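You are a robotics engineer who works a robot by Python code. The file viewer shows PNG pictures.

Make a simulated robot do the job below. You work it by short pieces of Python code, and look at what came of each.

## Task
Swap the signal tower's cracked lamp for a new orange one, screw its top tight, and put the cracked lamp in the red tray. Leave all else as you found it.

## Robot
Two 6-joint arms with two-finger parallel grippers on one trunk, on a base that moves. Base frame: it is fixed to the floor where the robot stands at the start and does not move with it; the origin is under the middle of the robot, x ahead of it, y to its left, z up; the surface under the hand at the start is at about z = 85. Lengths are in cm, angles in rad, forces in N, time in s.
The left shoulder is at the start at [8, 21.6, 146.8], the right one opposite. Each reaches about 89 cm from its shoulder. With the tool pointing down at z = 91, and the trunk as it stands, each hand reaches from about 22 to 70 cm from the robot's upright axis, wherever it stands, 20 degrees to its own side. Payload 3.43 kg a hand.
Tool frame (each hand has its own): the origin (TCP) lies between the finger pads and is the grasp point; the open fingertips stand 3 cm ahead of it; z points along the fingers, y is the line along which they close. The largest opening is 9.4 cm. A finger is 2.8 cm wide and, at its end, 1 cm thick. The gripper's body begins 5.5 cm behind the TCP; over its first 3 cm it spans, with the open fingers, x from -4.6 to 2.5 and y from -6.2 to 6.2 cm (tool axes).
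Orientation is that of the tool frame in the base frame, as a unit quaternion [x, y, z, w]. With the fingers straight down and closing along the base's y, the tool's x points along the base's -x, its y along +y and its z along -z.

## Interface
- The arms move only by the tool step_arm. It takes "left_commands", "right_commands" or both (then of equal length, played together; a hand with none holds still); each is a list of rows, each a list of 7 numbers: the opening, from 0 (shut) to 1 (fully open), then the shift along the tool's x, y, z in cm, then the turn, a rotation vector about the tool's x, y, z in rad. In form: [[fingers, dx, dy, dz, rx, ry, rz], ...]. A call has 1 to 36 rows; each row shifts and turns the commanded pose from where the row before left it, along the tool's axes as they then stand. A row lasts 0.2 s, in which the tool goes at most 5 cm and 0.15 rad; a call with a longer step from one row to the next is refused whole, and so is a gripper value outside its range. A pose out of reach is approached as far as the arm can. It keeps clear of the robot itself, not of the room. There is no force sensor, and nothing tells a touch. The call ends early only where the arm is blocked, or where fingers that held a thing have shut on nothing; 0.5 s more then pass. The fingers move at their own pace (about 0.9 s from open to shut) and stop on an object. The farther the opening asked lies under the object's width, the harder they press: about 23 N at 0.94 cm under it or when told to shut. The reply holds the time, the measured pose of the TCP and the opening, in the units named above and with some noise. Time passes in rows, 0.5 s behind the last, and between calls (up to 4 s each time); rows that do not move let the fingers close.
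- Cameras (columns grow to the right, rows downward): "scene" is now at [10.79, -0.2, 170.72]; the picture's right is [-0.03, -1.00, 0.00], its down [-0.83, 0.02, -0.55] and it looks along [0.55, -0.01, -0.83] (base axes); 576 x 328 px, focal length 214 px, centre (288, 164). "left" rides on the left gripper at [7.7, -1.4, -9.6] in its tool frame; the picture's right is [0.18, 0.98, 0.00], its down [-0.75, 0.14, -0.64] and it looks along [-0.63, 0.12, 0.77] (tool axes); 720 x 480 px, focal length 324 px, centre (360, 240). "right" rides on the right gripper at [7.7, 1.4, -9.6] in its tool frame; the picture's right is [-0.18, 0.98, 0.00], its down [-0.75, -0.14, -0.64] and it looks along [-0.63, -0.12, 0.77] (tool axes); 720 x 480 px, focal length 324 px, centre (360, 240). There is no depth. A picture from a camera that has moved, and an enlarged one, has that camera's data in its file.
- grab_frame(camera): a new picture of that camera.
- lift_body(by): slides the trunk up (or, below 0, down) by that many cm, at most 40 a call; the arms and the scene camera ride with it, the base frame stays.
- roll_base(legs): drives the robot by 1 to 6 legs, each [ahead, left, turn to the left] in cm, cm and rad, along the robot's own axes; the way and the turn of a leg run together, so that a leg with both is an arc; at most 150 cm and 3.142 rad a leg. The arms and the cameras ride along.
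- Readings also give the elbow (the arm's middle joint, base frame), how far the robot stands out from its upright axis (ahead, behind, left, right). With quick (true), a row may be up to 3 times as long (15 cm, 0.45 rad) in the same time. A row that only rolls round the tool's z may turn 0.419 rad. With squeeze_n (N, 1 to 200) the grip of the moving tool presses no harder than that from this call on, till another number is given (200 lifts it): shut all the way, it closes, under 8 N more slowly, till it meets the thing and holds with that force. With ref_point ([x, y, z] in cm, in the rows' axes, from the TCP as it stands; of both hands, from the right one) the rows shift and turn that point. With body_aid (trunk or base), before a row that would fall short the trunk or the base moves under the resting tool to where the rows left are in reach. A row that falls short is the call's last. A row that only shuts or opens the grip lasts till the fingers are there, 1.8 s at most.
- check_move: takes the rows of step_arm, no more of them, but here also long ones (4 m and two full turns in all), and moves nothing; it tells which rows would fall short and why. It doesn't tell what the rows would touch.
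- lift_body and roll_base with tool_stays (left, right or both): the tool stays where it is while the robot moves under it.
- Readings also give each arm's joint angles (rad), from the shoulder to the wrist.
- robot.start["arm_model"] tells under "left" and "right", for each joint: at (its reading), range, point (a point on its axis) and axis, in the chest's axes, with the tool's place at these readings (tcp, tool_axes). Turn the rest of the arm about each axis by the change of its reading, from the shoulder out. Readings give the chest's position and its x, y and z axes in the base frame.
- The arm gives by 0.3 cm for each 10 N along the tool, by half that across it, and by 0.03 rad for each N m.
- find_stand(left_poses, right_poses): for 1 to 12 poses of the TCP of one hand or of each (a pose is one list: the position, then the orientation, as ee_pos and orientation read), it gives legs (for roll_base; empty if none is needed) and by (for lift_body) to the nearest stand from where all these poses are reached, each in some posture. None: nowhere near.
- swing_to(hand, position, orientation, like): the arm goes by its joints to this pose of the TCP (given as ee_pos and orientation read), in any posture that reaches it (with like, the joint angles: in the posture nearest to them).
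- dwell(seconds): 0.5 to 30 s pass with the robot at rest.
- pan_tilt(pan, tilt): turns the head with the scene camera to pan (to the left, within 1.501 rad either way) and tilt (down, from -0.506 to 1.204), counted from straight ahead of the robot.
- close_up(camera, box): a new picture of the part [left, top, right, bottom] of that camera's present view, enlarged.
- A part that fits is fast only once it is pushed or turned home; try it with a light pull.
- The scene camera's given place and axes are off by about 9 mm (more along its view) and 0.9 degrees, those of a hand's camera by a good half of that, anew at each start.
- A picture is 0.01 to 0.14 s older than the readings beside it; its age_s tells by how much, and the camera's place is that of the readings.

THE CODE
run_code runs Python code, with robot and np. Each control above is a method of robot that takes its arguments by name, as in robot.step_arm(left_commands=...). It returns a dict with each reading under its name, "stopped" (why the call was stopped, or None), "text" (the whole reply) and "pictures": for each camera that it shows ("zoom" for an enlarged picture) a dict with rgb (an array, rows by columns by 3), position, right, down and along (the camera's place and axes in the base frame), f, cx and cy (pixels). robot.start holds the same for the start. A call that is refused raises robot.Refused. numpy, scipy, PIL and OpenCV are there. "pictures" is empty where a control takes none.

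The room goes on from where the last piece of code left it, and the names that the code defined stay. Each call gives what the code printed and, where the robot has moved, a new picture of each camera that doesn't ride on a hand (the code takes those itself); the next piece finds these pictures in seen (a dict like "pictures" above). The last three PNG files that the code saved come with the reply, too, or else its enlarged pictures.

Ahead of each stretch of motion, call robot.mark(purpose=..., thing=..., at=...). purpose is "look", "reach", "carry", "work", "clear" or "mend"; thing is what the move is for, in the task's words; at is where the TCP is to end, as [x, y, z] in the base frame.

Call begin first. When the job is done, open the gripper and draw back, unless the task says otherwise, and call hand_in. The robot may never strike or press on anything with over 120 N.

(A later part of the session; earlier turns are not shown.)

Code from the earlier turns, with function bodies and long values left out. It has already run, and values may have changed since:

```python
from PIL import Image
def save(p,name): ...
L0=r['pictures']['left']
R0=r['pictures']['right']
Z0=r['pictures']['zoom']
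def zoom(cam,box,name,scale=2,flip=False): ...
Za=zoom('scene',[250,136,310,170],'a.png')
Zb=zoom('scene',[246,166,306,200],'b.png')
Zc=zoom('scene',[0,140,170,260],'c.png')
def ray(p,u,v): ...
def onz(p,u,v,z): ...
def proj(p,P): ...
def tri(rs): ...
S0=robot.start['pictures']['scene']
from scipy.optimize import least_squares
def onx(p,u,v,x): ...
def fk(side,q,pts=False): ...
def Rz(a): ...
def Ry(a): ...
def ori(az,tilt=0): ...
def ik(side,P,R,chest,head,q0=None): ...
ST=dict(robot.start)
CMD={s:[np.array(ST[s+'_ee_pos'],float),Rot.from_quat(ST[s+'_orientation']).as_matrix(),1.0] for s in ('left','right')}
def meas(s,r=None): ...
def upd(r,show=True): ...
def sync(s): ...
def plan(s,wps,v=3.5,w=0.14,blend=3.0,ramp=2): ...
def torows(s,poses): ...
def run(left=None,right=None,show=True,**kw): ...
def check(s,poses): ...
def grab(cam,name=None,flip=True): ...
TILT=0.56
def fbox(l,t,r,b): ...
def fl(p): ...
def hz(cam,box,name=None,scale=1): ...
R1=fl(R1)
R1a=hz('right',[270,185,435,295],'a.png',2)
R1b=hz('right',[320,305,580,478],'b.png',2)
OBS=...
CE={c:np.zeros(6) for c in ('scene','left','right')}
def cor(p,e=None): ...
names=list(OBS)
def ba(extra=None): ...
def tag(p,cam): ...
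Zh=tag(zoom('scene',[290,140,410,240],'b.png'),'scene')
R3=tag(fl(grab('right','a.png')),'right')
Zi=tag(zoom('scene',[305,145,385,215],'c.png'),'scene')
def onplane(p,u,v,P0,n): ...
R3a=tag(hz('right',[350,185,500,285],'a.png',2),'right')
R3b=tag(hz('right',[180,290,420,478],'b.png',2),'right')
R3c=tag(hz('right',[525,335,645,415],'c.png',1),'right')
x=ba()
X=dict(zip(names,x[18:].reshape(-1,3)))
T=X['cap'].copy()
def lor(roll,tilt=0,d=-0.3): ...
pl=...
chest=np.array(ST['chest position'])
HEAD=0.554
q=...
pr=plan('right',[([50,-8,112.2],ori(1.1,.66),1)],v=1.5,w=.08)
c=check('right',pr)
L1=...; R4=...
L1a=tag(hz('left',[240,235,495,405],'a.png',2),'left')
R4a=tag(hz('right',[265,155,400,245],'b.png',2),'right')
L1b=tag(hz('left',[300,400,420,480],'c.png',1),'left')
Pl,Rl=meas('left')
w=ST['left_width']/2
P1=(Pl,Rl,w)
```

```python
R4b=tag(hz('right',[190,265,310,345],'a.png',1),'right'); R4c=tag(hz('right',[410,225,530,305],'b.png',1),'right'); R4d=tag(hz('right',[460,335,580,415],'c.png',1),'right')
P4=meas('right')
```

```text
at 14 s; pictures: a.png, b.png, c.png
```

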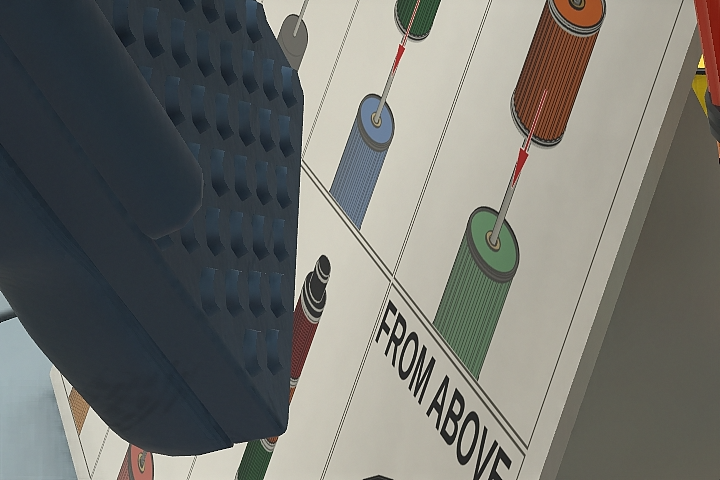

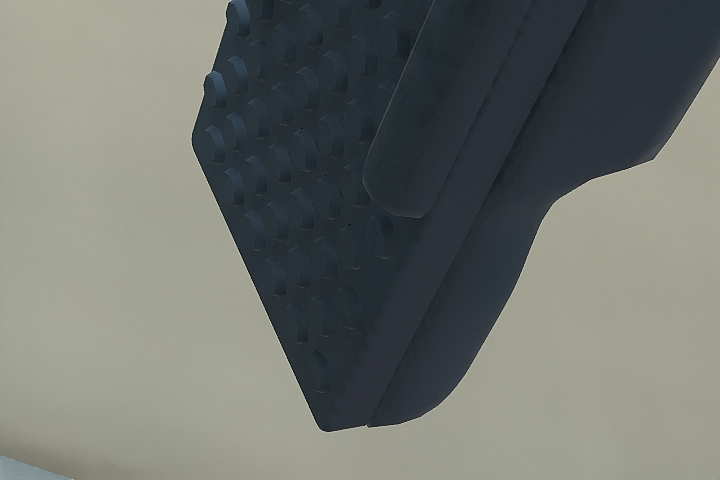

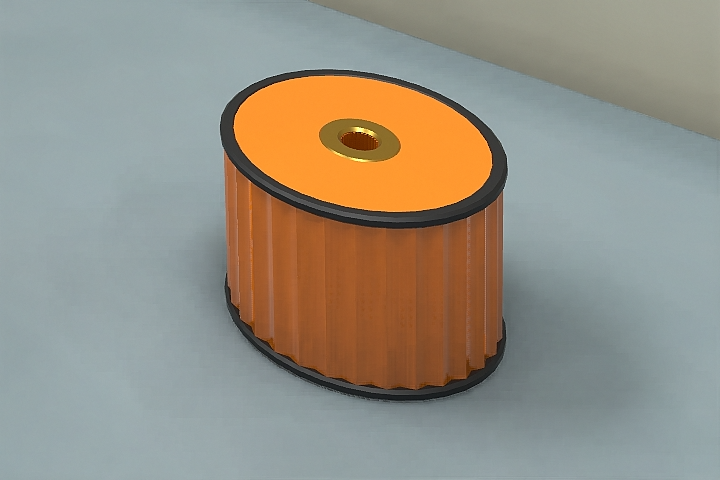

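```python
OBS['cap']+=[(R4a,686/2,495/2),(L1a,714/2,443/2)]
OBS['new']+=[(R4d,359.5,139.5)]
OBS['bt']+=[(L1a,1214/2,697/2)]
OBS['b2']+=[(L1b,193.5,134)]
OBS['tl']+=[(R4,244.5,195.5)]; OBS['bb']+=[(R4,237,470)]; OBS['white']+=[(R4,127,328.5)]
Ps=meas('left',robot.start)
TIPS=[(L1a,P1,1,1,262/2,408/2,1),(L1a,P1,-1,1,366/2,128/2,1),(L1a,P1,1,-1,1152/2,561/2,1),(L1a,P1,-1,-1,1158/2,248/2,1),
 (R4a,P1,1,-1,564/2,292/2,0),(R4a,P1,-1,-1,256/2,335/2,0),(R4a,P1,-1,1,703/2,312/2,0),
 (R4b,P4+(4.7,),1,1,287,436,1),(R4b,P4+(4.7,),-1,1,304,90,1),(R4c,P4+(4.7,),1,-1,322,434,1),(R4c,P4+(4.7,),-1,-1,190,140,1),
 (L0,Ps+(4.7,),1,-1,238.5,138.5,1),(L0,Ps+(4.7,),1,1,465,178.5,1)]
early={id(p) for p in (S0,Z0,Za,Zb,Zc,R1,R1a,R1b,R0,L0)}
def ba2():
    x0=np.r_[x,1.4,.1,3,np.zeros(3)]
    def f(y):
        E={'scene':y[:6],'left':y[6:12],'right':y[12:18]}; X=dict(zip(names,y[18:-6].reshape(-1,3))); hw,po,tz=y[-6:-3]; dr=y[-3:]; res=[]
        res+=list(y[:6]/[.5,.5,.7,.01,.01,.01])+list(y[6:12]/[.3,.3,.4,.006,.006,.006])+list(y[12:18]/[.3,.3,.4,.006,.006,.006])+[(hw-1.4)/.1,(po-.1)/.1,(tz-3)/.1]+list(dr/[.1,.1,.002])
        for k in names:
            for p,u,v in OBS[k]:
                P=X[k] if id(p) not in early else Rz(dr[2])@X[k]+[dr[0],dr[1],0]
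                res+=list((proj(cor(p,E[p['cam']]),P)-[u,v])/np.hypot(.8,p['f']*.002))
        for p,(P,R,w),sx,sy,u,v,own in TIPS:
            res+=list((proj(cor(p,E[p['cam']]),P+R@[hw*sx,(w+po)*sy,tz])-[u,v])/np.hypot(.8,p['f']*.002))
        res+=list((X['cap']-X['foot'])[:2]/.05)+[(X['b1']-X['b2'])[2]/.02,(X['new']-X['white'])[2]/.02,(X['b1'][2]-X['foot'][2]-.3)/.1,(X['new'][2]-X['foot'][2]-3.4)/.2]
        return np.array(res)
    s=least_squares(f,x0); sd=np.sqrt(np.diag(np.linalg.inv(s.jac.T@s.jac)))
    print('cost',s.cost,len(s.fun),np.abs(s.fun).max(),np.round(s.x[-6:],3).tolist()); 
    for i,c in enumerate(('scene','left','right')): print(c,np.round(s.x[6*i:6*i+6],3).tolist())
    for i,k in enumerate(names): print(k,s.x[18+3*i:21+3*i],sd[18+3*i:21+3*i])
    print(s.fun[24:]); return s.x
y=ba2()
```

```text
cost 336.8885579729676 138 17.33212334923266 [1.395, 0.122, 3.02, 0.068, -0.061, -0.001]
scene [1.601, 0.009, 2.493, 0.018, -0.012, 0.009]
left [0.331, 0.015, -0.027, -0.013, 0.005, 0.005]
right [-0.483, -0.004, 0.307, 0.007, -0.001, 0.005]
b1 [53.23  5.69 86.17] [0.09 0.09 0.16]
b2 [56.47  0.8  86.17] [0.09 0.08 0.16]
new [77.93  1.13 89.66] [0.21 0.11 0.19]
cap [ 56.37   4.27 112.43] [0.04 0.03 0.08]
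bt [ 57.74   8.74 112.28] [0.04 0.04 0.1 ]
bb [46.49 14.34 85.21] [0.08 0.1  0.15]
white [37.32 56.86 89.66] [0.14 0.35 0.19]
tl [ 63.27  52.27 111.69] [0.23 0.49 0.21]
foot [56.33  4.21 85.82] [0.06 0.06 0.16]
[-3.16 -0.5  -1.15  0.63 -0.12  0.5  -0.9   0.4  -0.16  1.14 -2.76 -1.28
  0.19 -0.04 -0.47 -0.02  0.71  0.48 -0.62 -0.61 -1.29 -1.65 -0.21 -0.18
 -0.41  0.66  0.99 -0.82  2.63 -0.19 -0.7   0.7  -6.81 -2.96 -0.32  0.21
 -2.75  0.93 -1.32 -2.87 -0.49 -1.91  1.27  1.84 -3.92 -1.67 -2.51 -2.72
 17.33 10.56  0.38 -1.36  2.44  1.93 -0.25  0.9  -0.67  0.36 -1.27  0.26
  1.58  0.1  -1.11 -0.33  1.22  0.72  0.23  0.93 -0.6   0.78 -0.13  0.6
  0.73 -0.45 -0.61 -0.27  0.17  0.43 -3.27 -1.14  0.23 -1.28  0.12  0.58
  0.69  0.07  0.48  0.71  0.66 -0.04  1.04 -0.3   1.12 -0.12  1.46 -0.21
 -0.52  0.39 -0.6  -0.2   0.75  0.11  0.43 -0.47  2.34  1.89 -1.54 -0.33
  0.85  1.15  0.12 -0.21  0.56  2.2 ]
at 14 s; pictures: none, as the robot has not moved
```

```python
OBS['bb']+=[OBS['bt'].pop()]
y=ba2()
CE['scene']=y[:6];CE['left']=y[6:12];CE['right']=y[12:18]
X=dict(zip(names,y[18:-6].reshape(-1,3))); T=X['cap'].copy()
def front_z(p,u,v,C,rad):
    o,d=ray(cor(p),u,v); a=d[:2]@d[:2]; b=2*d[:2]@(o[:2]-C[:2]); c=((o[:2]-C[:2])**2).sum()-rad**2
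    t=(-b-np.sqrt(b*b-4*a*c))/2/a; return (o+t*d)[2]
def side(p,u,v,C):
    o,d=ray(cor(p),u,v); d2=d[:2]/np.linalg.norm(d[:2]); return d2[0]*(C[1]-o[1])-d2[1]*(C[0]-o[0])
print('radii flange',side(R4a,364/2,800/2,T),side(R4a,1078/2,715/2,T),'knob',side(R4a,476/2,650/2,T),side(R4a,928/2,600/2,T))
print('z: knob shoulder',front_z(R4a,690/2,565/2,T,1.6),'knob foot',front_z(R4a,710/2,740/2,T,1.6),'flange top',front_z(R4a,715/2,772/2,T,2.55),'joint',front_z(R4a,727/2,862/2,T,2.6))
print('joints',[front_z(R4,u,v,T,2.6) for u,v in [(343,290.5),(349,339),(355,386),(360,428)]])
for z in (88,88.5,89): print(z,[onz(cor(L1),u,v,z) for u,v in [(143,295),(244,307),(186,483),(38,454)]],[onz(cor(Zh),u/2,v/2,z) for u,v in [(700,288),(665,538),(913,612)]])
```

```text
cost 30.035379993513093 138 2.6992610609596417 [1.376, 0.078, 3.059, 0.003, -0.058, -0.001]
scene [0.096, -0.332, 0.428, 0.017, -0.003, 0.006]
left [0.382, 0.094, 0.263, -0.003, 0.001, 0.003]
right [-0.515, -0.03, 0.42, 0.007, 0.0, 0.007]
b1 [53.44  5.94 85.94] [0.08 0.09 0.14]
b2 [56.63  1.01 85.95] [0.08 0.07 0.14]
new [78.67  1.55 89.14] [0.22 0.11 0.19]
cap [ 56.45   4.38 112.43] [0.04 0.03 0.08]
bt [ 61.46  13.13 111.36] [0.17 0.19 0.12]
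bb [46.43 14.3  85.33] [0.06 0.07 0.14]
white [37.22 58.84 89.14] [0.14 0.36 0.19]
tl [ 64.04  54.61 111.54] [0.25 0.5  0.22]
foot [56.44  4.38 85.62] [0.06 0.06 0.15]
[ 0.17 -0.35  0.26  0.11  0.18  0.27 -0.05 -0.07 -0.26  0.21  0.07 -0.51
  0.04  0.29 -0.27 -0.06 -0.22 -0.09  0.03  0.01  0.27  0.01  0.02  0.01
 -0.66 -0.26 -0.21  0.1  -0.06  0.32  0.74  0.18 -0.2   0.1  -1.19 -0.56
 -2.7  -0.5   0.83 -0.45 -0.07  0.3   1.46  0.77 -1.32  0.47  0.32 -0.1
 -0.06  0.18 -0.21  0.02 -0.5   1.42 -1.34  0.61 -1.42  0.33  1.19  0.11
 -0.17  0.57 -0.14 -0.04  0.21  0.56 -0.07 -0.21  0.05  0.15  0.02  0.59
  0.13 -0.36 -0.87 -0.4   0.96  0.43  0.16 -0.27  0.14 -0.48 -0.28  0.43
  0.28 -0.72  0.74  1.2   1.   -0.13  1.15 -0.47  1.6  -0.27  1.21 -0.48
  0.    0.31 -0.17  0.44 -0.06 -0.09 -0.07 -0.15  1.72  1.45 -0.72 -0.02
  0.31  0.05 -0.04 -0.03  0.23  0.58]
radii flange -2.7543814662358788 2.622598934007609 knob -1.770213599576632 1.611282099770511
z: knob shoulder 112.14228675489997 knob foot 110.89675063654776 flange top 110.83241464645333 joint 110.21236171627343
joints [np.float64(105.91983008362118), np.float64(101.84546108715416), np.float64(97.59769949255556), np.float64(93.5304809000795)]
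88 [array([ 47.42, -27.9 ,  88.  ]), array([ 46.29, -13.69,  88.  ]), array([ 64.8 , -11.04,  88.  ]), array([ 65.72, -26.73,  88.  ])] [array([ 65.95, -12.27,  88.  ]), array([ 47.92, -13.01,  88.  ]), array([ 48.62, -27.23,  88.  ])]
88.5 [array([ 47.63, -27.46,  88.5 ]), array([ 46.52, -13.44,  88.5 ]), array([ 64.78, -10.82,  88.5 ]), array([ 65.7 , -26.31,  88.5 ])] [array([ 65.61, -12.18,  88.5 ]), array([ 47.7 , -12.91,  88.5 ]), array([ 48.39, -27.04,  88.5 ])]
89 [array([ 47.84, -27.03,  89.  ]), array([ 46.75, -13.19,  89.  ]), array([ 64.77, -10.6 ,  89.  ]), array([ 65.67, -25.89,  89.  ])] [array([ 65.28, -12.08,  89.  ]), array([ 47.47, -12.81,  89.  ]), array([ 48.16, -26.85,  89.  ])]
at 14 s; pictures: none, as the robot has not moved
```

```python
TC=np.array([56.43,4.38])
robot.mark(purpose='reach',thing="signal tower's top",at=[56.43,4.38,114.15])
pl=plan('left',[([TC[0]+.06,TC[1]+.03,114.15],None,.5)],v=1.2)
r=run(left=pl)
A=tag(hz('right',[265,165,400,255],'a.png',1),'right'); B=tag(hz('left',[240,195,495,365],'b.png',1),'left')
```

```text
t 15.6 stopped None chest [0.14, -0.04, 146.81]
  left [ 56.51   4.4  113.98] dP [ 0.02 -0.01 -0.17] dR [0.004, 0.006, 0.0] w 4.63 q [-0.84  0.98  0.    0.86 -0.   -1.84 -2.83]
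  right [ 49.86  -8.15 112.11] dP [-0.14 -0.15 -0.09] dR [0.006, -0.001, 0.003] w 9.41 q [ 0.75 -0.1   0.    2.38  0.7  -1.97 -0.92]
at 16 s; pictures: scene, a.png, b.png
```

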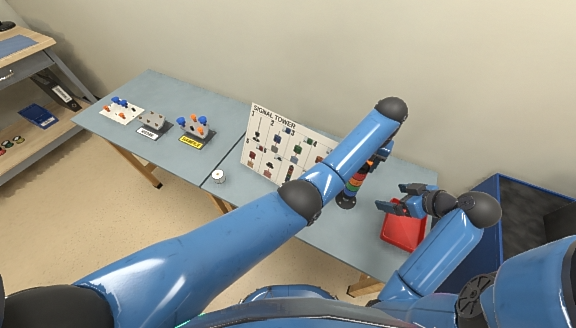

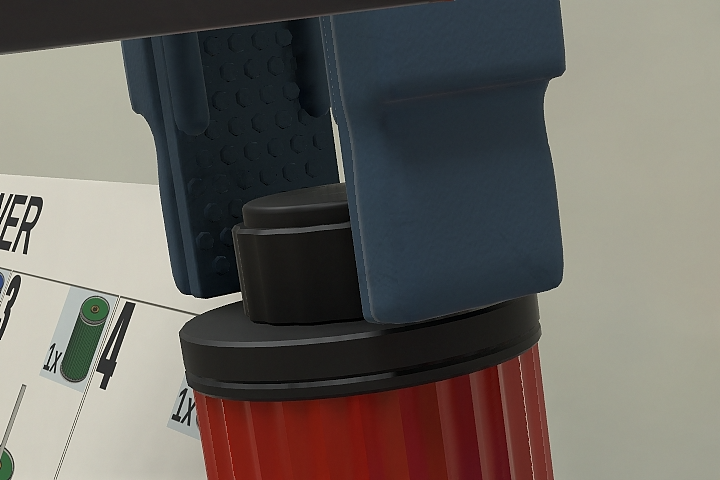

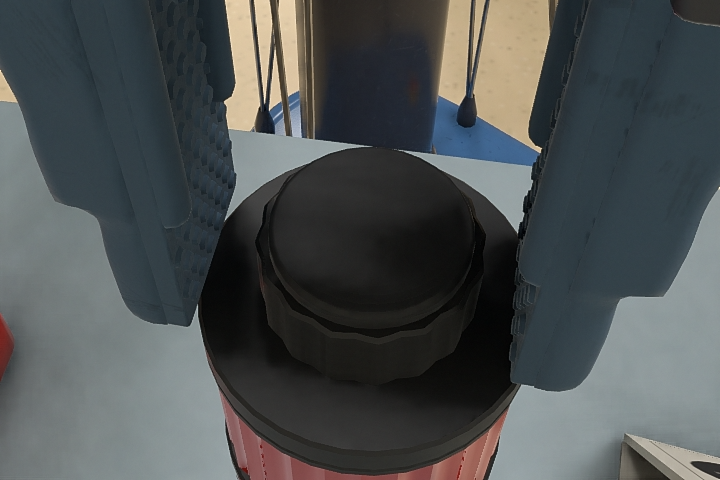

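```python
def grip(s,g,show=True,**kw): return run(**{s:[(CMD[s][0],CMD[s][1],g)]},show=show,**kw)
def spin(ang,dz=0,g=None,step=0.4,show=True,**kw):
    P,R,g0=CMD['left']; g=g0 if g is None else g; n=int(np.ceil(abs(ang)/step))
    return run(left=[(P+R[:,2]*(-dz*k/n),R@Rz(-ang*k/n),g) for k in range(1,n+1)],show=show,**kw)
r=grip('left',0)
LB=[290,195,440,295]
G0=tag(hz('left',[270,215,480,355],'a.png',1),'left'); GA0=tag(hz('right',[265,165,400,255]),'right')
robot.mark(purpose='work',thing="signal tower's top",at=[56.43,4.38,114.3])
r=spin(1.3,step=.26); TURN=1.3
G1=tag(hz('left',[270,215,480,355],'b.png',1),'left'); GA1=tag(hz('right',[265,165,400,255],'c.png'),'right')
```

```text
t 16.3 stopped None chest [0.05, -0.03, 146.87]
  left [ 56.46   4.41 113.93] dP [-0.03  0.   -0.22] dR [0.006, 0.006, 0.002] w 3.27 q [-0.84  0.98  0.    0.87 -0.   -1.85 -2.83]
  right [ 50.02  -8.1  111.93] dP [ 0.02 -0.1  -0.27] dR [0.006, -0.001, 0.003] w 9.41 q [ 0.75 -0.1   0.    2.38  0.7  -1.97 -0.92]
t 17.7 stopped None chest [0.1, 0.04, 146.71]
  left [ 56.49   4.38 113.95] dP [ 0.   -0.03 -0.2 ] dR [0.001, 0.006, -0.005] w 3.27 q [-0.84  0.98  0.    0.86  0.   -1.84 -1.53]
  right [ 49.92  -8.08 112.13] dP [-0.08 -0.08 -0.07] dR [0.006, -0.001, 0.003] w 9.41 q [ 0.75 -0.1   0.    2.38  0.7  -1.97 -0.92]
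at 18 s; pictures: scene, a.png, b.png, c.png
```

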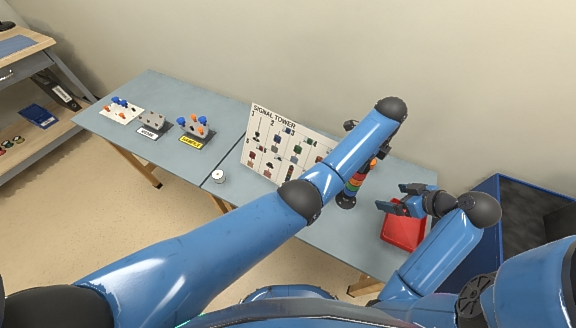

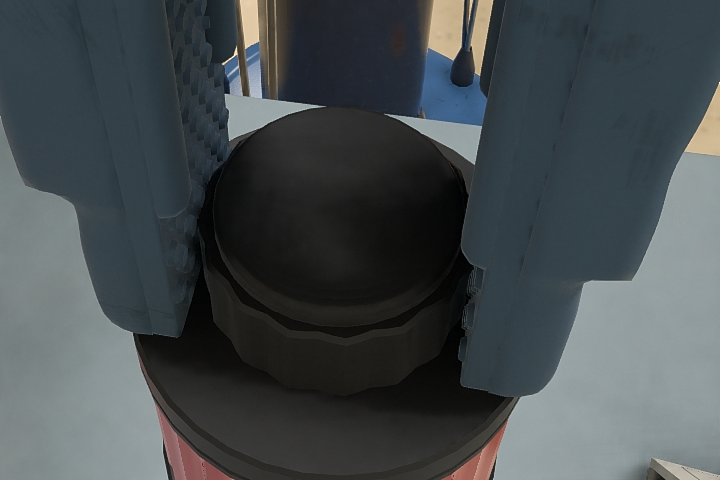

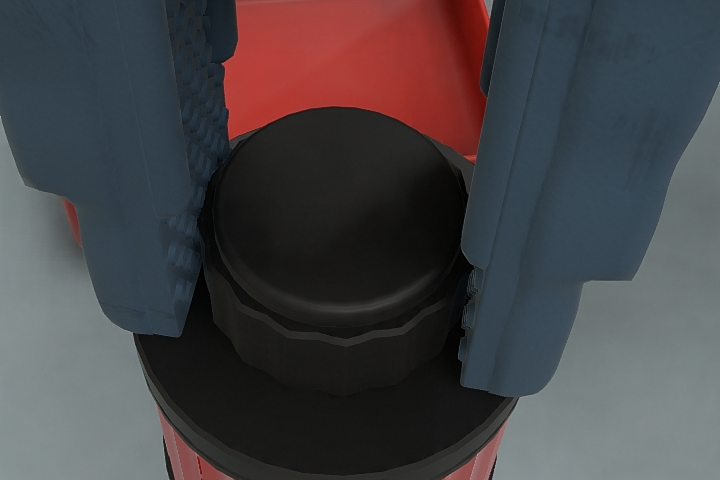

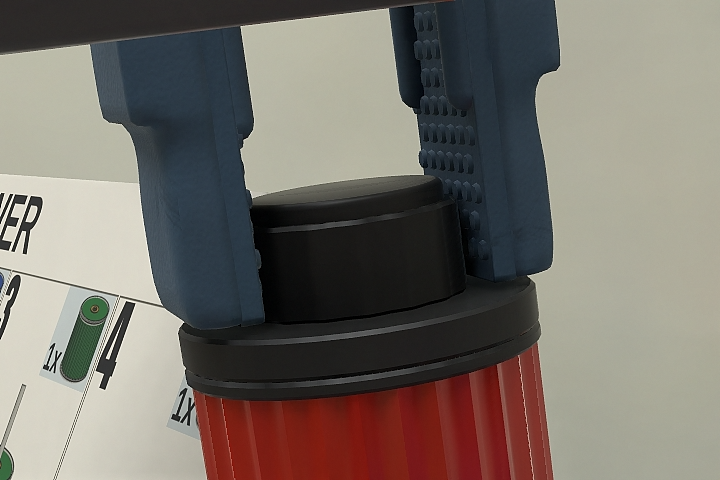

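```python
r=spin(4.4,dz=.12); TURN+=4.4
G2=tag(hz('left',[270,215,480,355],'b.png',1),'left'); GA2=tag(hz('right',[265,165,400,255],'c.png'),'right')
def strip(ps,box,name,scale=3,gain=2.2):
    ims=[np.clip(p['rgb'][box[1]:box[3],box[0]:box[2]].astype(float)*gain,0,255).astype(np.uint8) for p in ps]
    im=Image.fromarray(np.concatenate(ims,1)); im.resize((im.width*scale,im.height*scale),Image.BICUBIC).save(name)
strip([GA0,GA1,GA2],[270,300,370,420],'a.png',4)
```

```text
t 20.3 stopped None chest [0.15, 0.07, 146.85]
  left [ 56.44   4.28 114.19] dP [-0.05 -0.13 -0.08] dR [0.0, 0.0, -0.002] w 3.27 q [-0.84  0.97  0.    0.88  0.   -1.85  2.87]
  right [ 49.96  -8.06 112.12] dP [-0.04 -0.06 -0.08] dR [0.006, -0.001, 0.003] w 9.41 q [ 0.75 -0.1   0.    2.38  0.7  -1.97 -0.92]
at 20 s; pictures: scene, b.png, c.png, a.png
```

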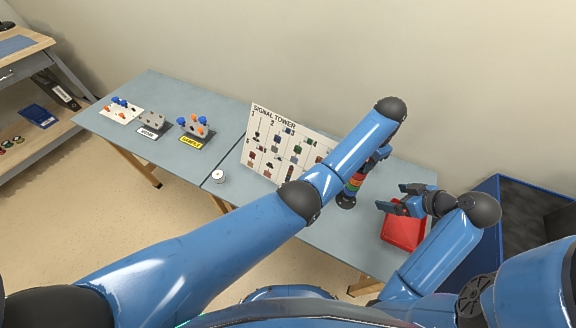

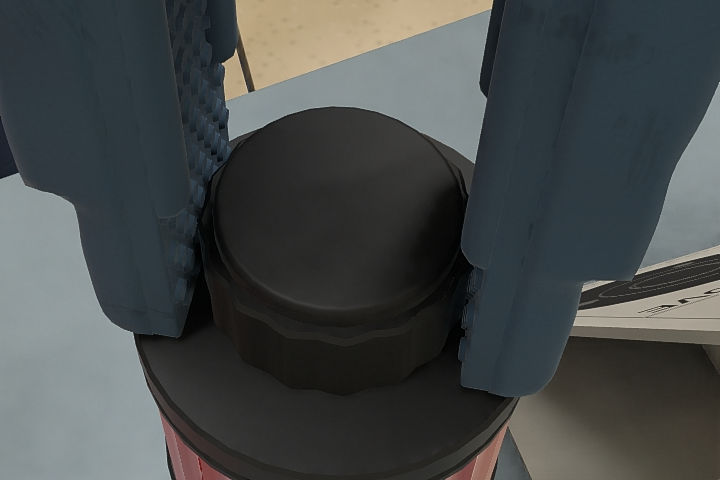

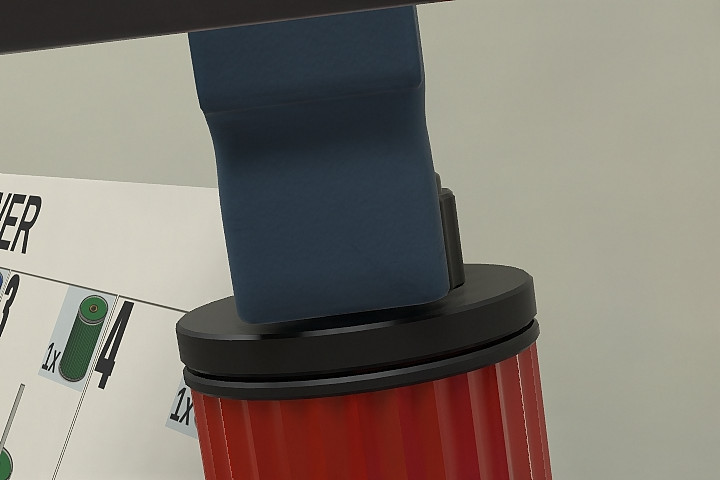

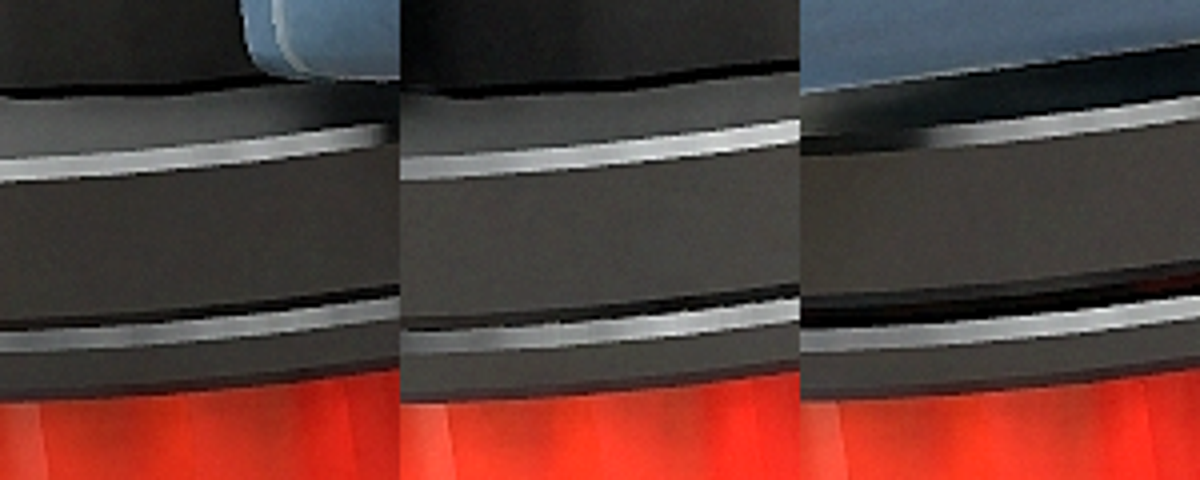

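```python
def shift(s,d,g=None,v=1.5,show=True,**kw): return run(**{s:plan(s,[(CMD[s][0]+np.array(d,float),None,g)],v=v)},show=show,**kw)
ZL0=114.15
r=shift('left',[0,0,.35])
G3=tag(hz('left',[270,215,480,355],'b.png',1),'left'); GA3=tag(hz('right',[265,165,400,255],'c.png'),'right')
strip([GA0,GA2,GA3],[300,290,400,410],'a.png',4)
```

```text
t 20.9 stopped None chest [0.14, -0.04, 146.78]
  left [ 56.44   4.28 114.19] dP [-0.05 -0.13 -0.43] dR [0.001, 0.002, -0.002] w 3.27 q [-0.84  0.97  0.    0.89  0.   -1.85  2.87]
  right [ 50.07  -8.25 111.99] dP [ 0.07 -0.25 -0.21] dR [0.004, 0.0, 0.0] w 9.41 q [ 0.75 -0.1   0.    2.38  0.7  -1.97 -0.92]
at 21 s; pictures: scene, b.png, c.png, a.png
```

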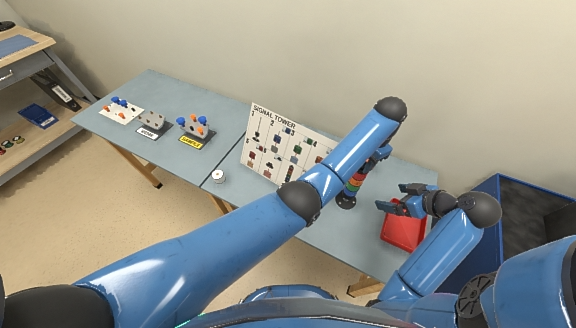

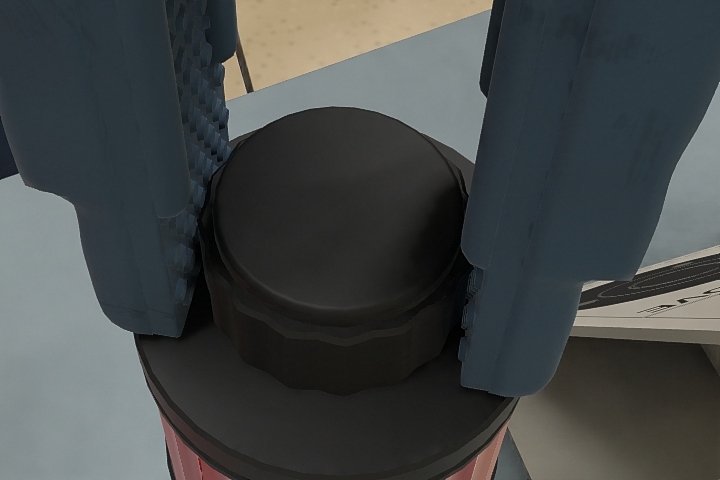

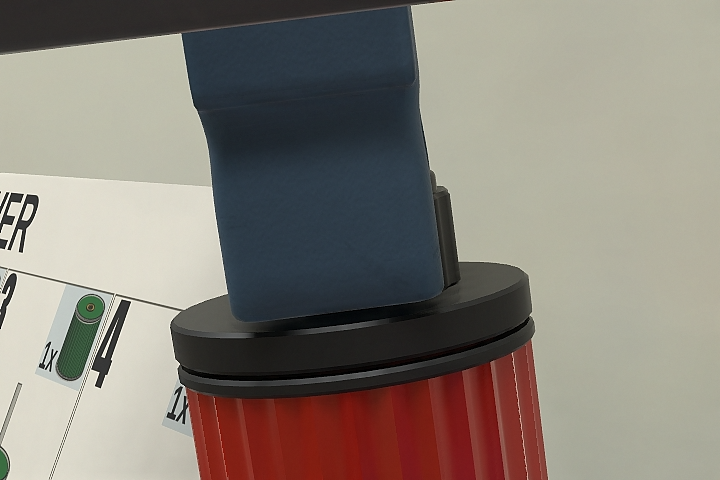

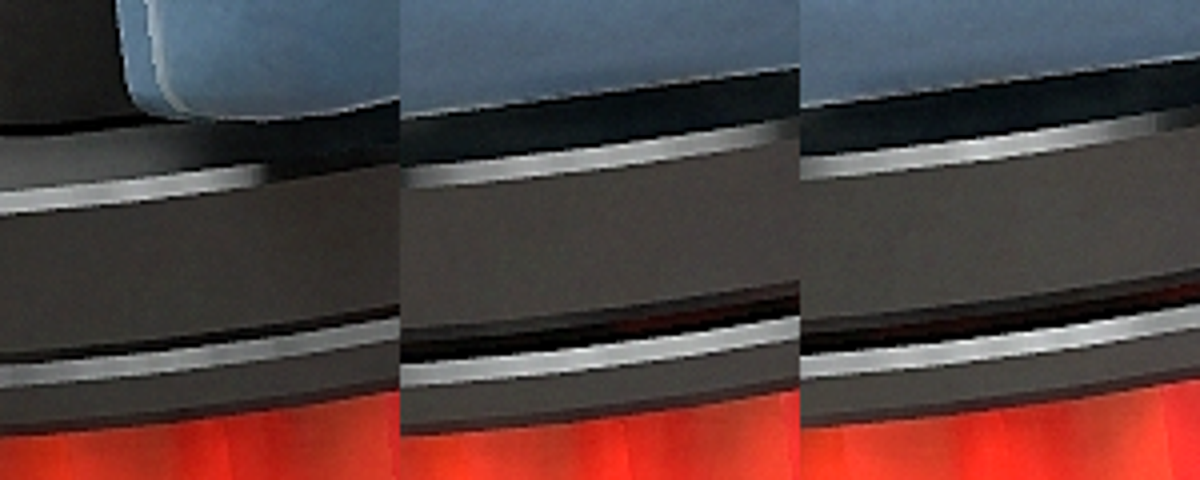

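```python
def spinposes(start,ang,dz=0,g=None,step=0.41):
    P,R,g0=start; g=g0 if g is None else g; n=int(np.ceil(abs(ang)/step))
    return [(P+R[:,2]*(-dz*k/n),R@Rz(-ang*k/n),g) for k in range(1,n+1)]
def regrip_turn(back,fwd,dz0,dz1):
    P,R,g=CMD['left']; ps=[(P+[0,0,dz0],R,g),(P+[0,0,dz0],R,.48)]
    ps+=spinposes(ps[-1],back); ps.append(ps[-1][:2]+(0,))
    run(left=ps)
    return run(left=spinposes(CMD['left'],fwd,dz1))
r=regrip_turn(-5.76,5.76,-.3,.42); TURN+=5.76
G4=tag(hz('left',[270,215,480,355],'b.png',1),'left'); GA4=tag(hz('right',[265,165,400,255],'c.png'),'right')
strip([GA0,GA3,GA4],[300,280,400,410],'a.png',4)
```

```text
t 25.9 stopped None chest [-0.01, 0.02, 146.74]
  left [ 56.4    4.5  114.08] dP [-0.09  0.09 -0.24] dR [0.002, 0.002, -0.006] w 3.27 q [-0.84  0.98  0.    0.87 -0.   -1.85 -2.9 ]
  right [ 49.93  -8.2  112.05] dP [-0.07 -0.2  -0.15] dR [0.003, -0.0, 0.002] w 9.41 q [ 0.75 -0.1   0.    2.38  0.7  -1.97 -0.92]
t 29.5 stopped None chest [0.16, -0.0, 146.81]
  left [ 56.6    4.37 114.34] dP [ 0.11 -0.04 -0.4 ] dR [0.003, 0.003, 0.0] w 3.27 q [-0.84  0.98  0.    0.88 -0.   -1.86  2.87]
  right [ 49.99  -8.11 112.11] dP [-0.01 -0.11 -0.09] dR [0.003, -0.0, 0.002] w 9.41 q [ 0.75 -0.1   0.    2.38  0.7  -1.97 -0.92]
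at 29 s; pictures: scene, b.png, c.png, a.png
```

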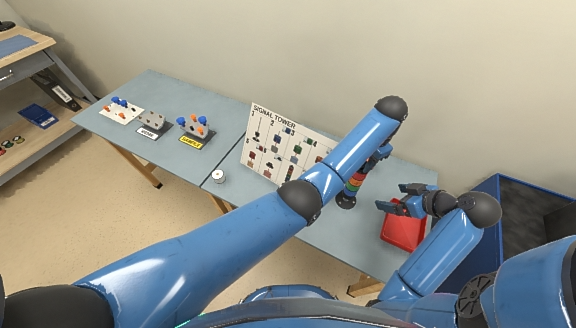

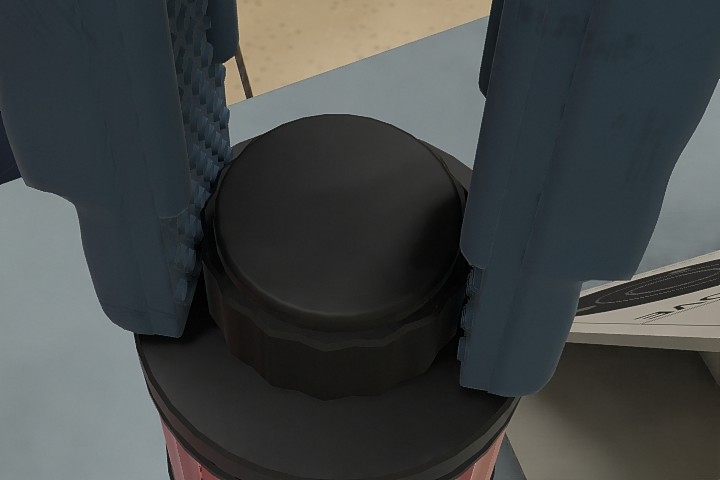

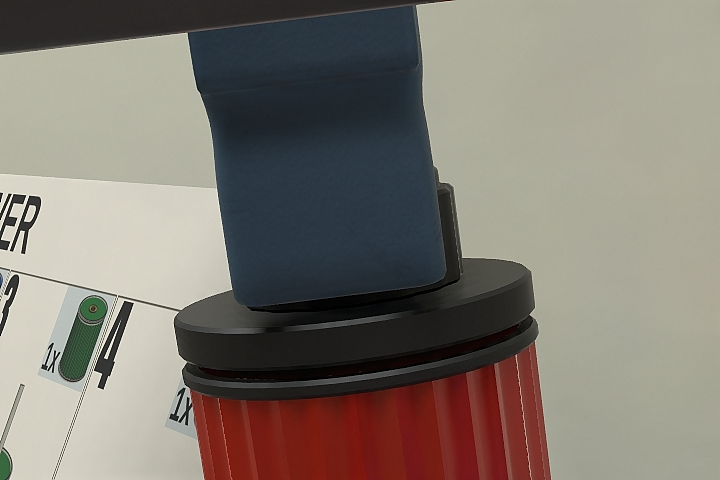

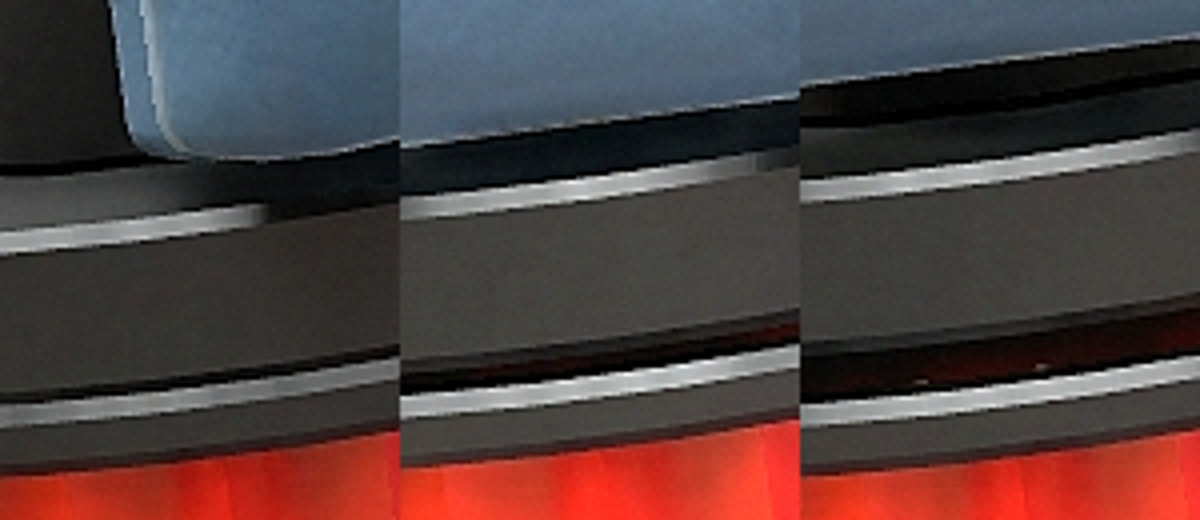

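```python
r=regrip_turn(-5.76,5.76,-.33,.42); TURN+=5.76
G5=tag(hz('left',[270,215,480,355],'b.png',1),'left'); GA5=tag(hz('right',[265,165,400,255],'c.png'),'right')
strip([GA0,GA4,GA5],[300,280,400,410],'a.png',4)
```

```text
t 34.6 stopped None chest [0.0, -0.01, 146.82]
  left [ 56.6    4.34 114.3 ] dP [ 0.11 -0.07 -0.11] dR [0.002, 0.004, -0.004] w 3.26 q [-0.84  0.98  0.    0.86 -0.   -1.85 -2.9 ]
  right [ 49.85  -8.02 112.1 ] dP [-0.15 -0.02 -0.1 ] dR [0.003, -0.0, 0.002] w 9.41 q [ 0.75 -0.1   0.    2.38  0.7  -1.97 -0.92]
t 38.0 stopped None chest [0.2, -0.04, 146.79]
  left [ 56.58   4.39 114.45] dP [ 0.09 -0.02 -0.38] dR [-0.003, 0.003, 0.0] w 3.26 q [-0.84  0.97  0.    0.89  0.   -1.86  2.87]
  right [ 50.04  -8.09 112.06] dP [ 0.04 -0.09 -0.14] dR [0.002, -0.001, -0.0] w 9.41 q [ 0.75 -0.1   0.    2.38  0.7  -1.97 -0.92]
at 38 s; pictures: scene, b.png, c.png, a.png
```

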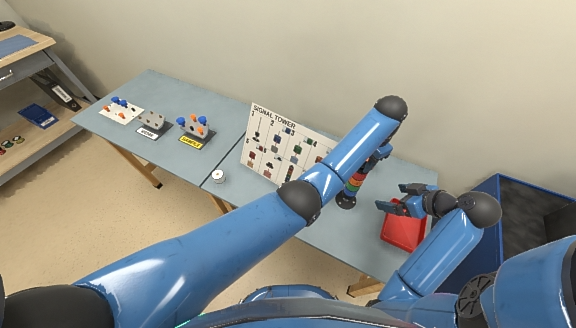

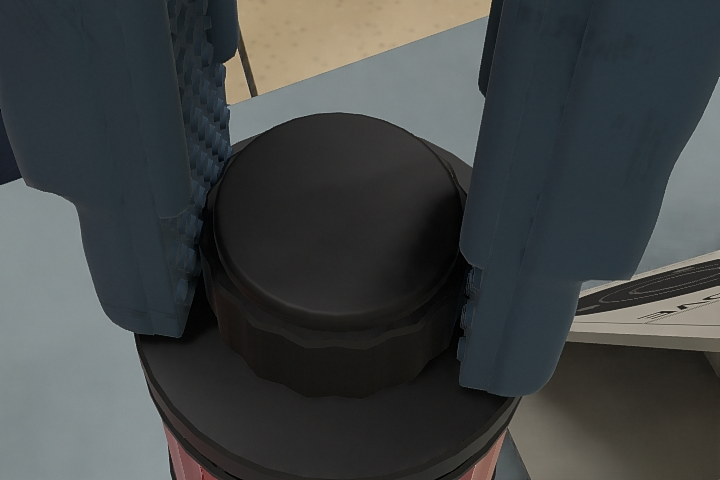

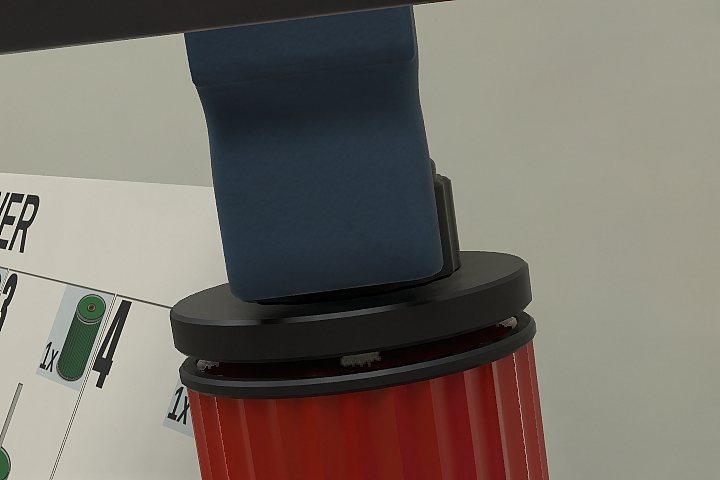

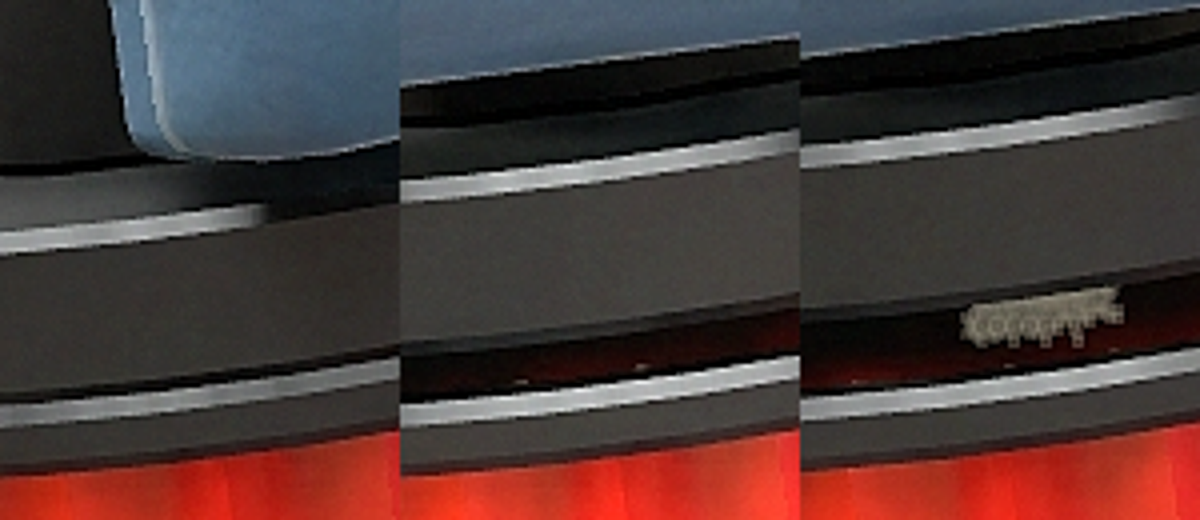

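```python
r=regrip_turn(-5.76,5.76,-.33,.42); TURN+=5.76
G6=tag(hz('left',[270,215,480,355],'b.png',1),'left'); GA6=tag(hz('right',[265,165,400,255],'c.png'),'right')
strip([GA0,GA5,GA6],[300,270,400,410],'a.png',4)
```

```text
t 42.9 stopped None chest [-0.01, 0.18, 146.78]
  left [ 56.58   4.35 114.4 ] dP [ 0.09 -0.06 -0.1 ] dR [0.004, 0.006, -0.004] w 3.31 q [-0.84  0.98  0.    0.86 -0.01 -1.85 -2.89]
  right [ 49.93  -7.98 112.1 ] dP [-0.07  0.02 -0.1 ] dR [0.004, -0.001, 0.003] w 9.41 q [ 0.75 -0.1   0.    2.38  0.7  -1.97 -0.92]
t 46.3 stopped None chest [0.02, 0.01, 146.73]
  left [ 56.47   4.43 114.88] dP [-0.02  0.02 -0.04] dR [0.007, 0.004, -0.002] w 3.31 q [-0.84  0.99  0.    0.87 -0.   -1.87  2.87]
  right [ 49.91  -8.16 112.03] dP [-0.09 -0.16 -0.17] dR [0.004, -0.001, 0.003] w 9.41 q [ 0.75 -0.1   0.    2.38  0.7  -1.97 -0.92]
at 46 s; pictures: scene, b.png, c.png, a.png
```

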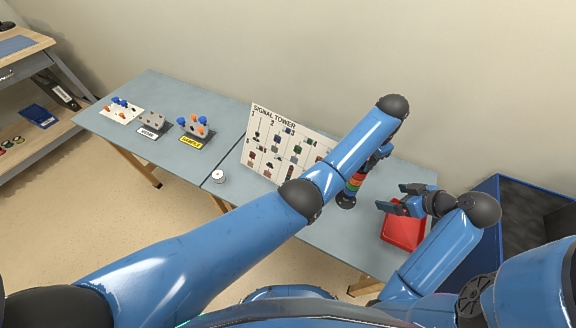

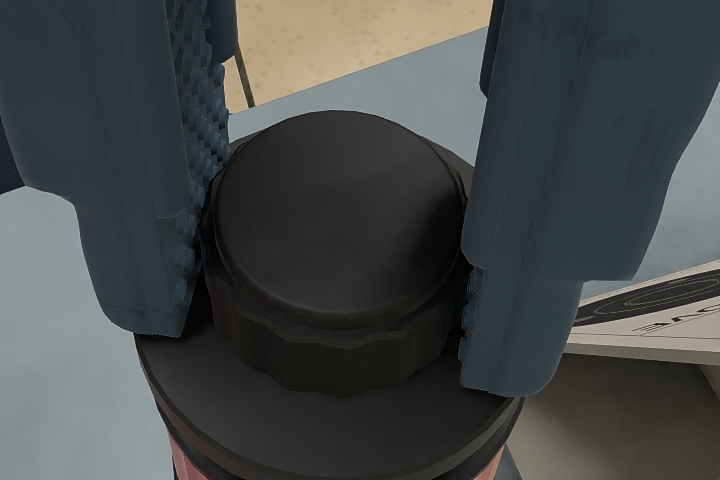

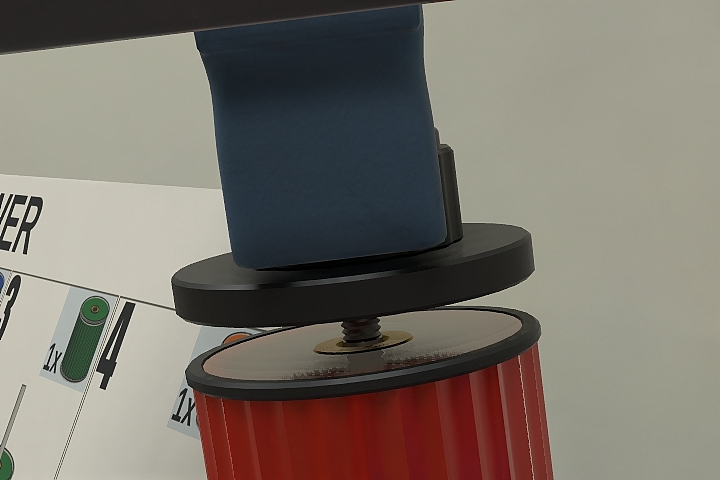

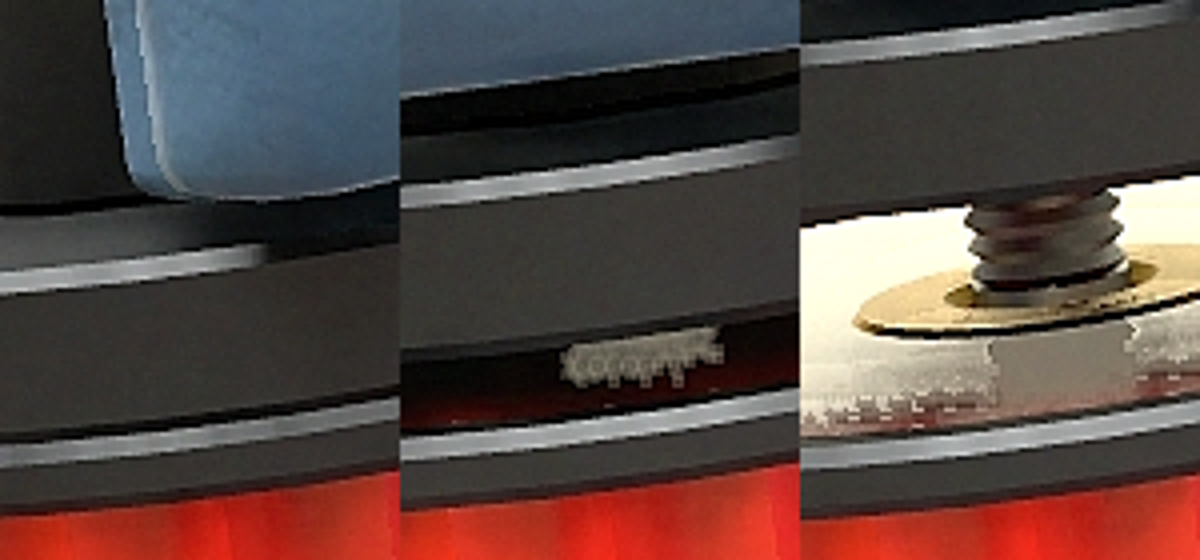

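```python
CAPFREE=[CMD['left'][0].copy(),CMD['left'][1].copy()]; print(CAPFREE[0],TURN)
AZ=.55
def lp(C,zb,az=AZ): return np.array([C[0]-.53*np.cos(az),C[1]-.53*np.sin(az),zb+3.9]),ori(az,TILT)
TEMP=np.array([45.5,-4]); TRAY=np.array([57.5,-19.5]); NEW=X['new'][:2].copy()
seq=[lp(TC+[-5,-4],107),lp(TC,106),lp(TC,113),lp(TEMP,108),lp(TEMP,85),lp(TC+[-7,-4],101.8),lp(TC,101.8),lp(TC,113),lp(TRAY,105,.2),lp(TRAY,85.3,.1),lp(TRAY,95,.1),lp(NEW,92),lp(NEW,85)]
c=check('right',[s+(1,) for s in seq])
Rpark=Ry(-.25)@CAPFREE[1]
pl=plan('left',[(CAPFREE[0]+[0,0,2.6],None,0),([52,23,117],Rpark,0)],v=3,blend=1.0,ramp=3); c=check('left',pl); print([p[0] for p in pl])
```

```text
[ 56.49   4.41 114.92] 22.979999999999997
right hand would fall short: row 2, 3, 4, 7, 8 (row 2: the arm would meet the other arm; short by 0.5 cm and 0.0 rad; another posture of the arm reaches the last pose; with body_aid the robot looks for a place from which the rows are in reach)
every row is in reach
[array([ 56.49,   4.41, 115.59]), array([ 56.48,   4.46, 116.92]), array([ 56.07,   6.15, 117.47]), array([ 55.44,   8.74, 117.4 ]), array([ 54.82,  11.33, 117.33]), array([ 54.19,  13.93, 117.25]), array([ 53.57,  16.52, 117.18]), array([ 52.94,  19.11, 117.11]), array([ 52.47,  21.06, 117.05]), array([ 52.16,  22.35, 117.02]), array([ 52.,  23., 117.])]
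at 46 s; pictures: scene
```

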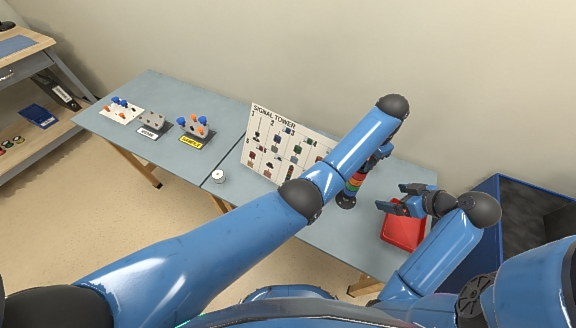

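```python
robot.mark(purpose='carry',thing="signal tower's top",at=[52,23,117])
ps=[(CAPFREE[0]+[0,0,dz],CAPFREE[1],0) for dz in (.4,1.1,1.9)]
sv=CMD['left']; CMD['left']=list(ps[-1]); ps+=plan('left',[(CAPFREE[0]+[0,0,2.7],None,0),([52,23,117],Rpark,0)],v=3,blend=1.0,ramp=3); CMD['left']=sv
r=run(left=ps)
R5a=tag(hz('right',[275,190,395,270],'a.png',2),'right'); Zj=tag(zoom('scene',[335,150,395,184],'b.png'),'scene')
c=check('right',[s+(1,) for s in seq])
```

```text
t 48.4 stopped None chest [0.04, 0.02, 146.73]
  left [ 54.59  12.39 117.3 ] dP [  2.59 -10.61   0.3 ] dR [-0.001, 0.138, 0.002] w 3.31 q [-0.73  0.81  0.    1.32 -0.02 -2.01  2.75]
  right [ 49.93  -8.15 112.02] dP [-0.07 -0.15 -0.18] dR [0.004, -0.001, 0.003] w 9.41 q [ 0.75 -0.1   0.    2.38  0.7  -1.97 -0.92]
right hand would fall short: row 4 (row 4: joint 3 at its end (1 is at the shoulder); short by 3.6 cm and 0.0 rad; another posture of the arm reaches the last pose; with body_aid the robot looks for a place from which the rows are in reach)
at 48 s; pictures: scene, a.png, b.png
```

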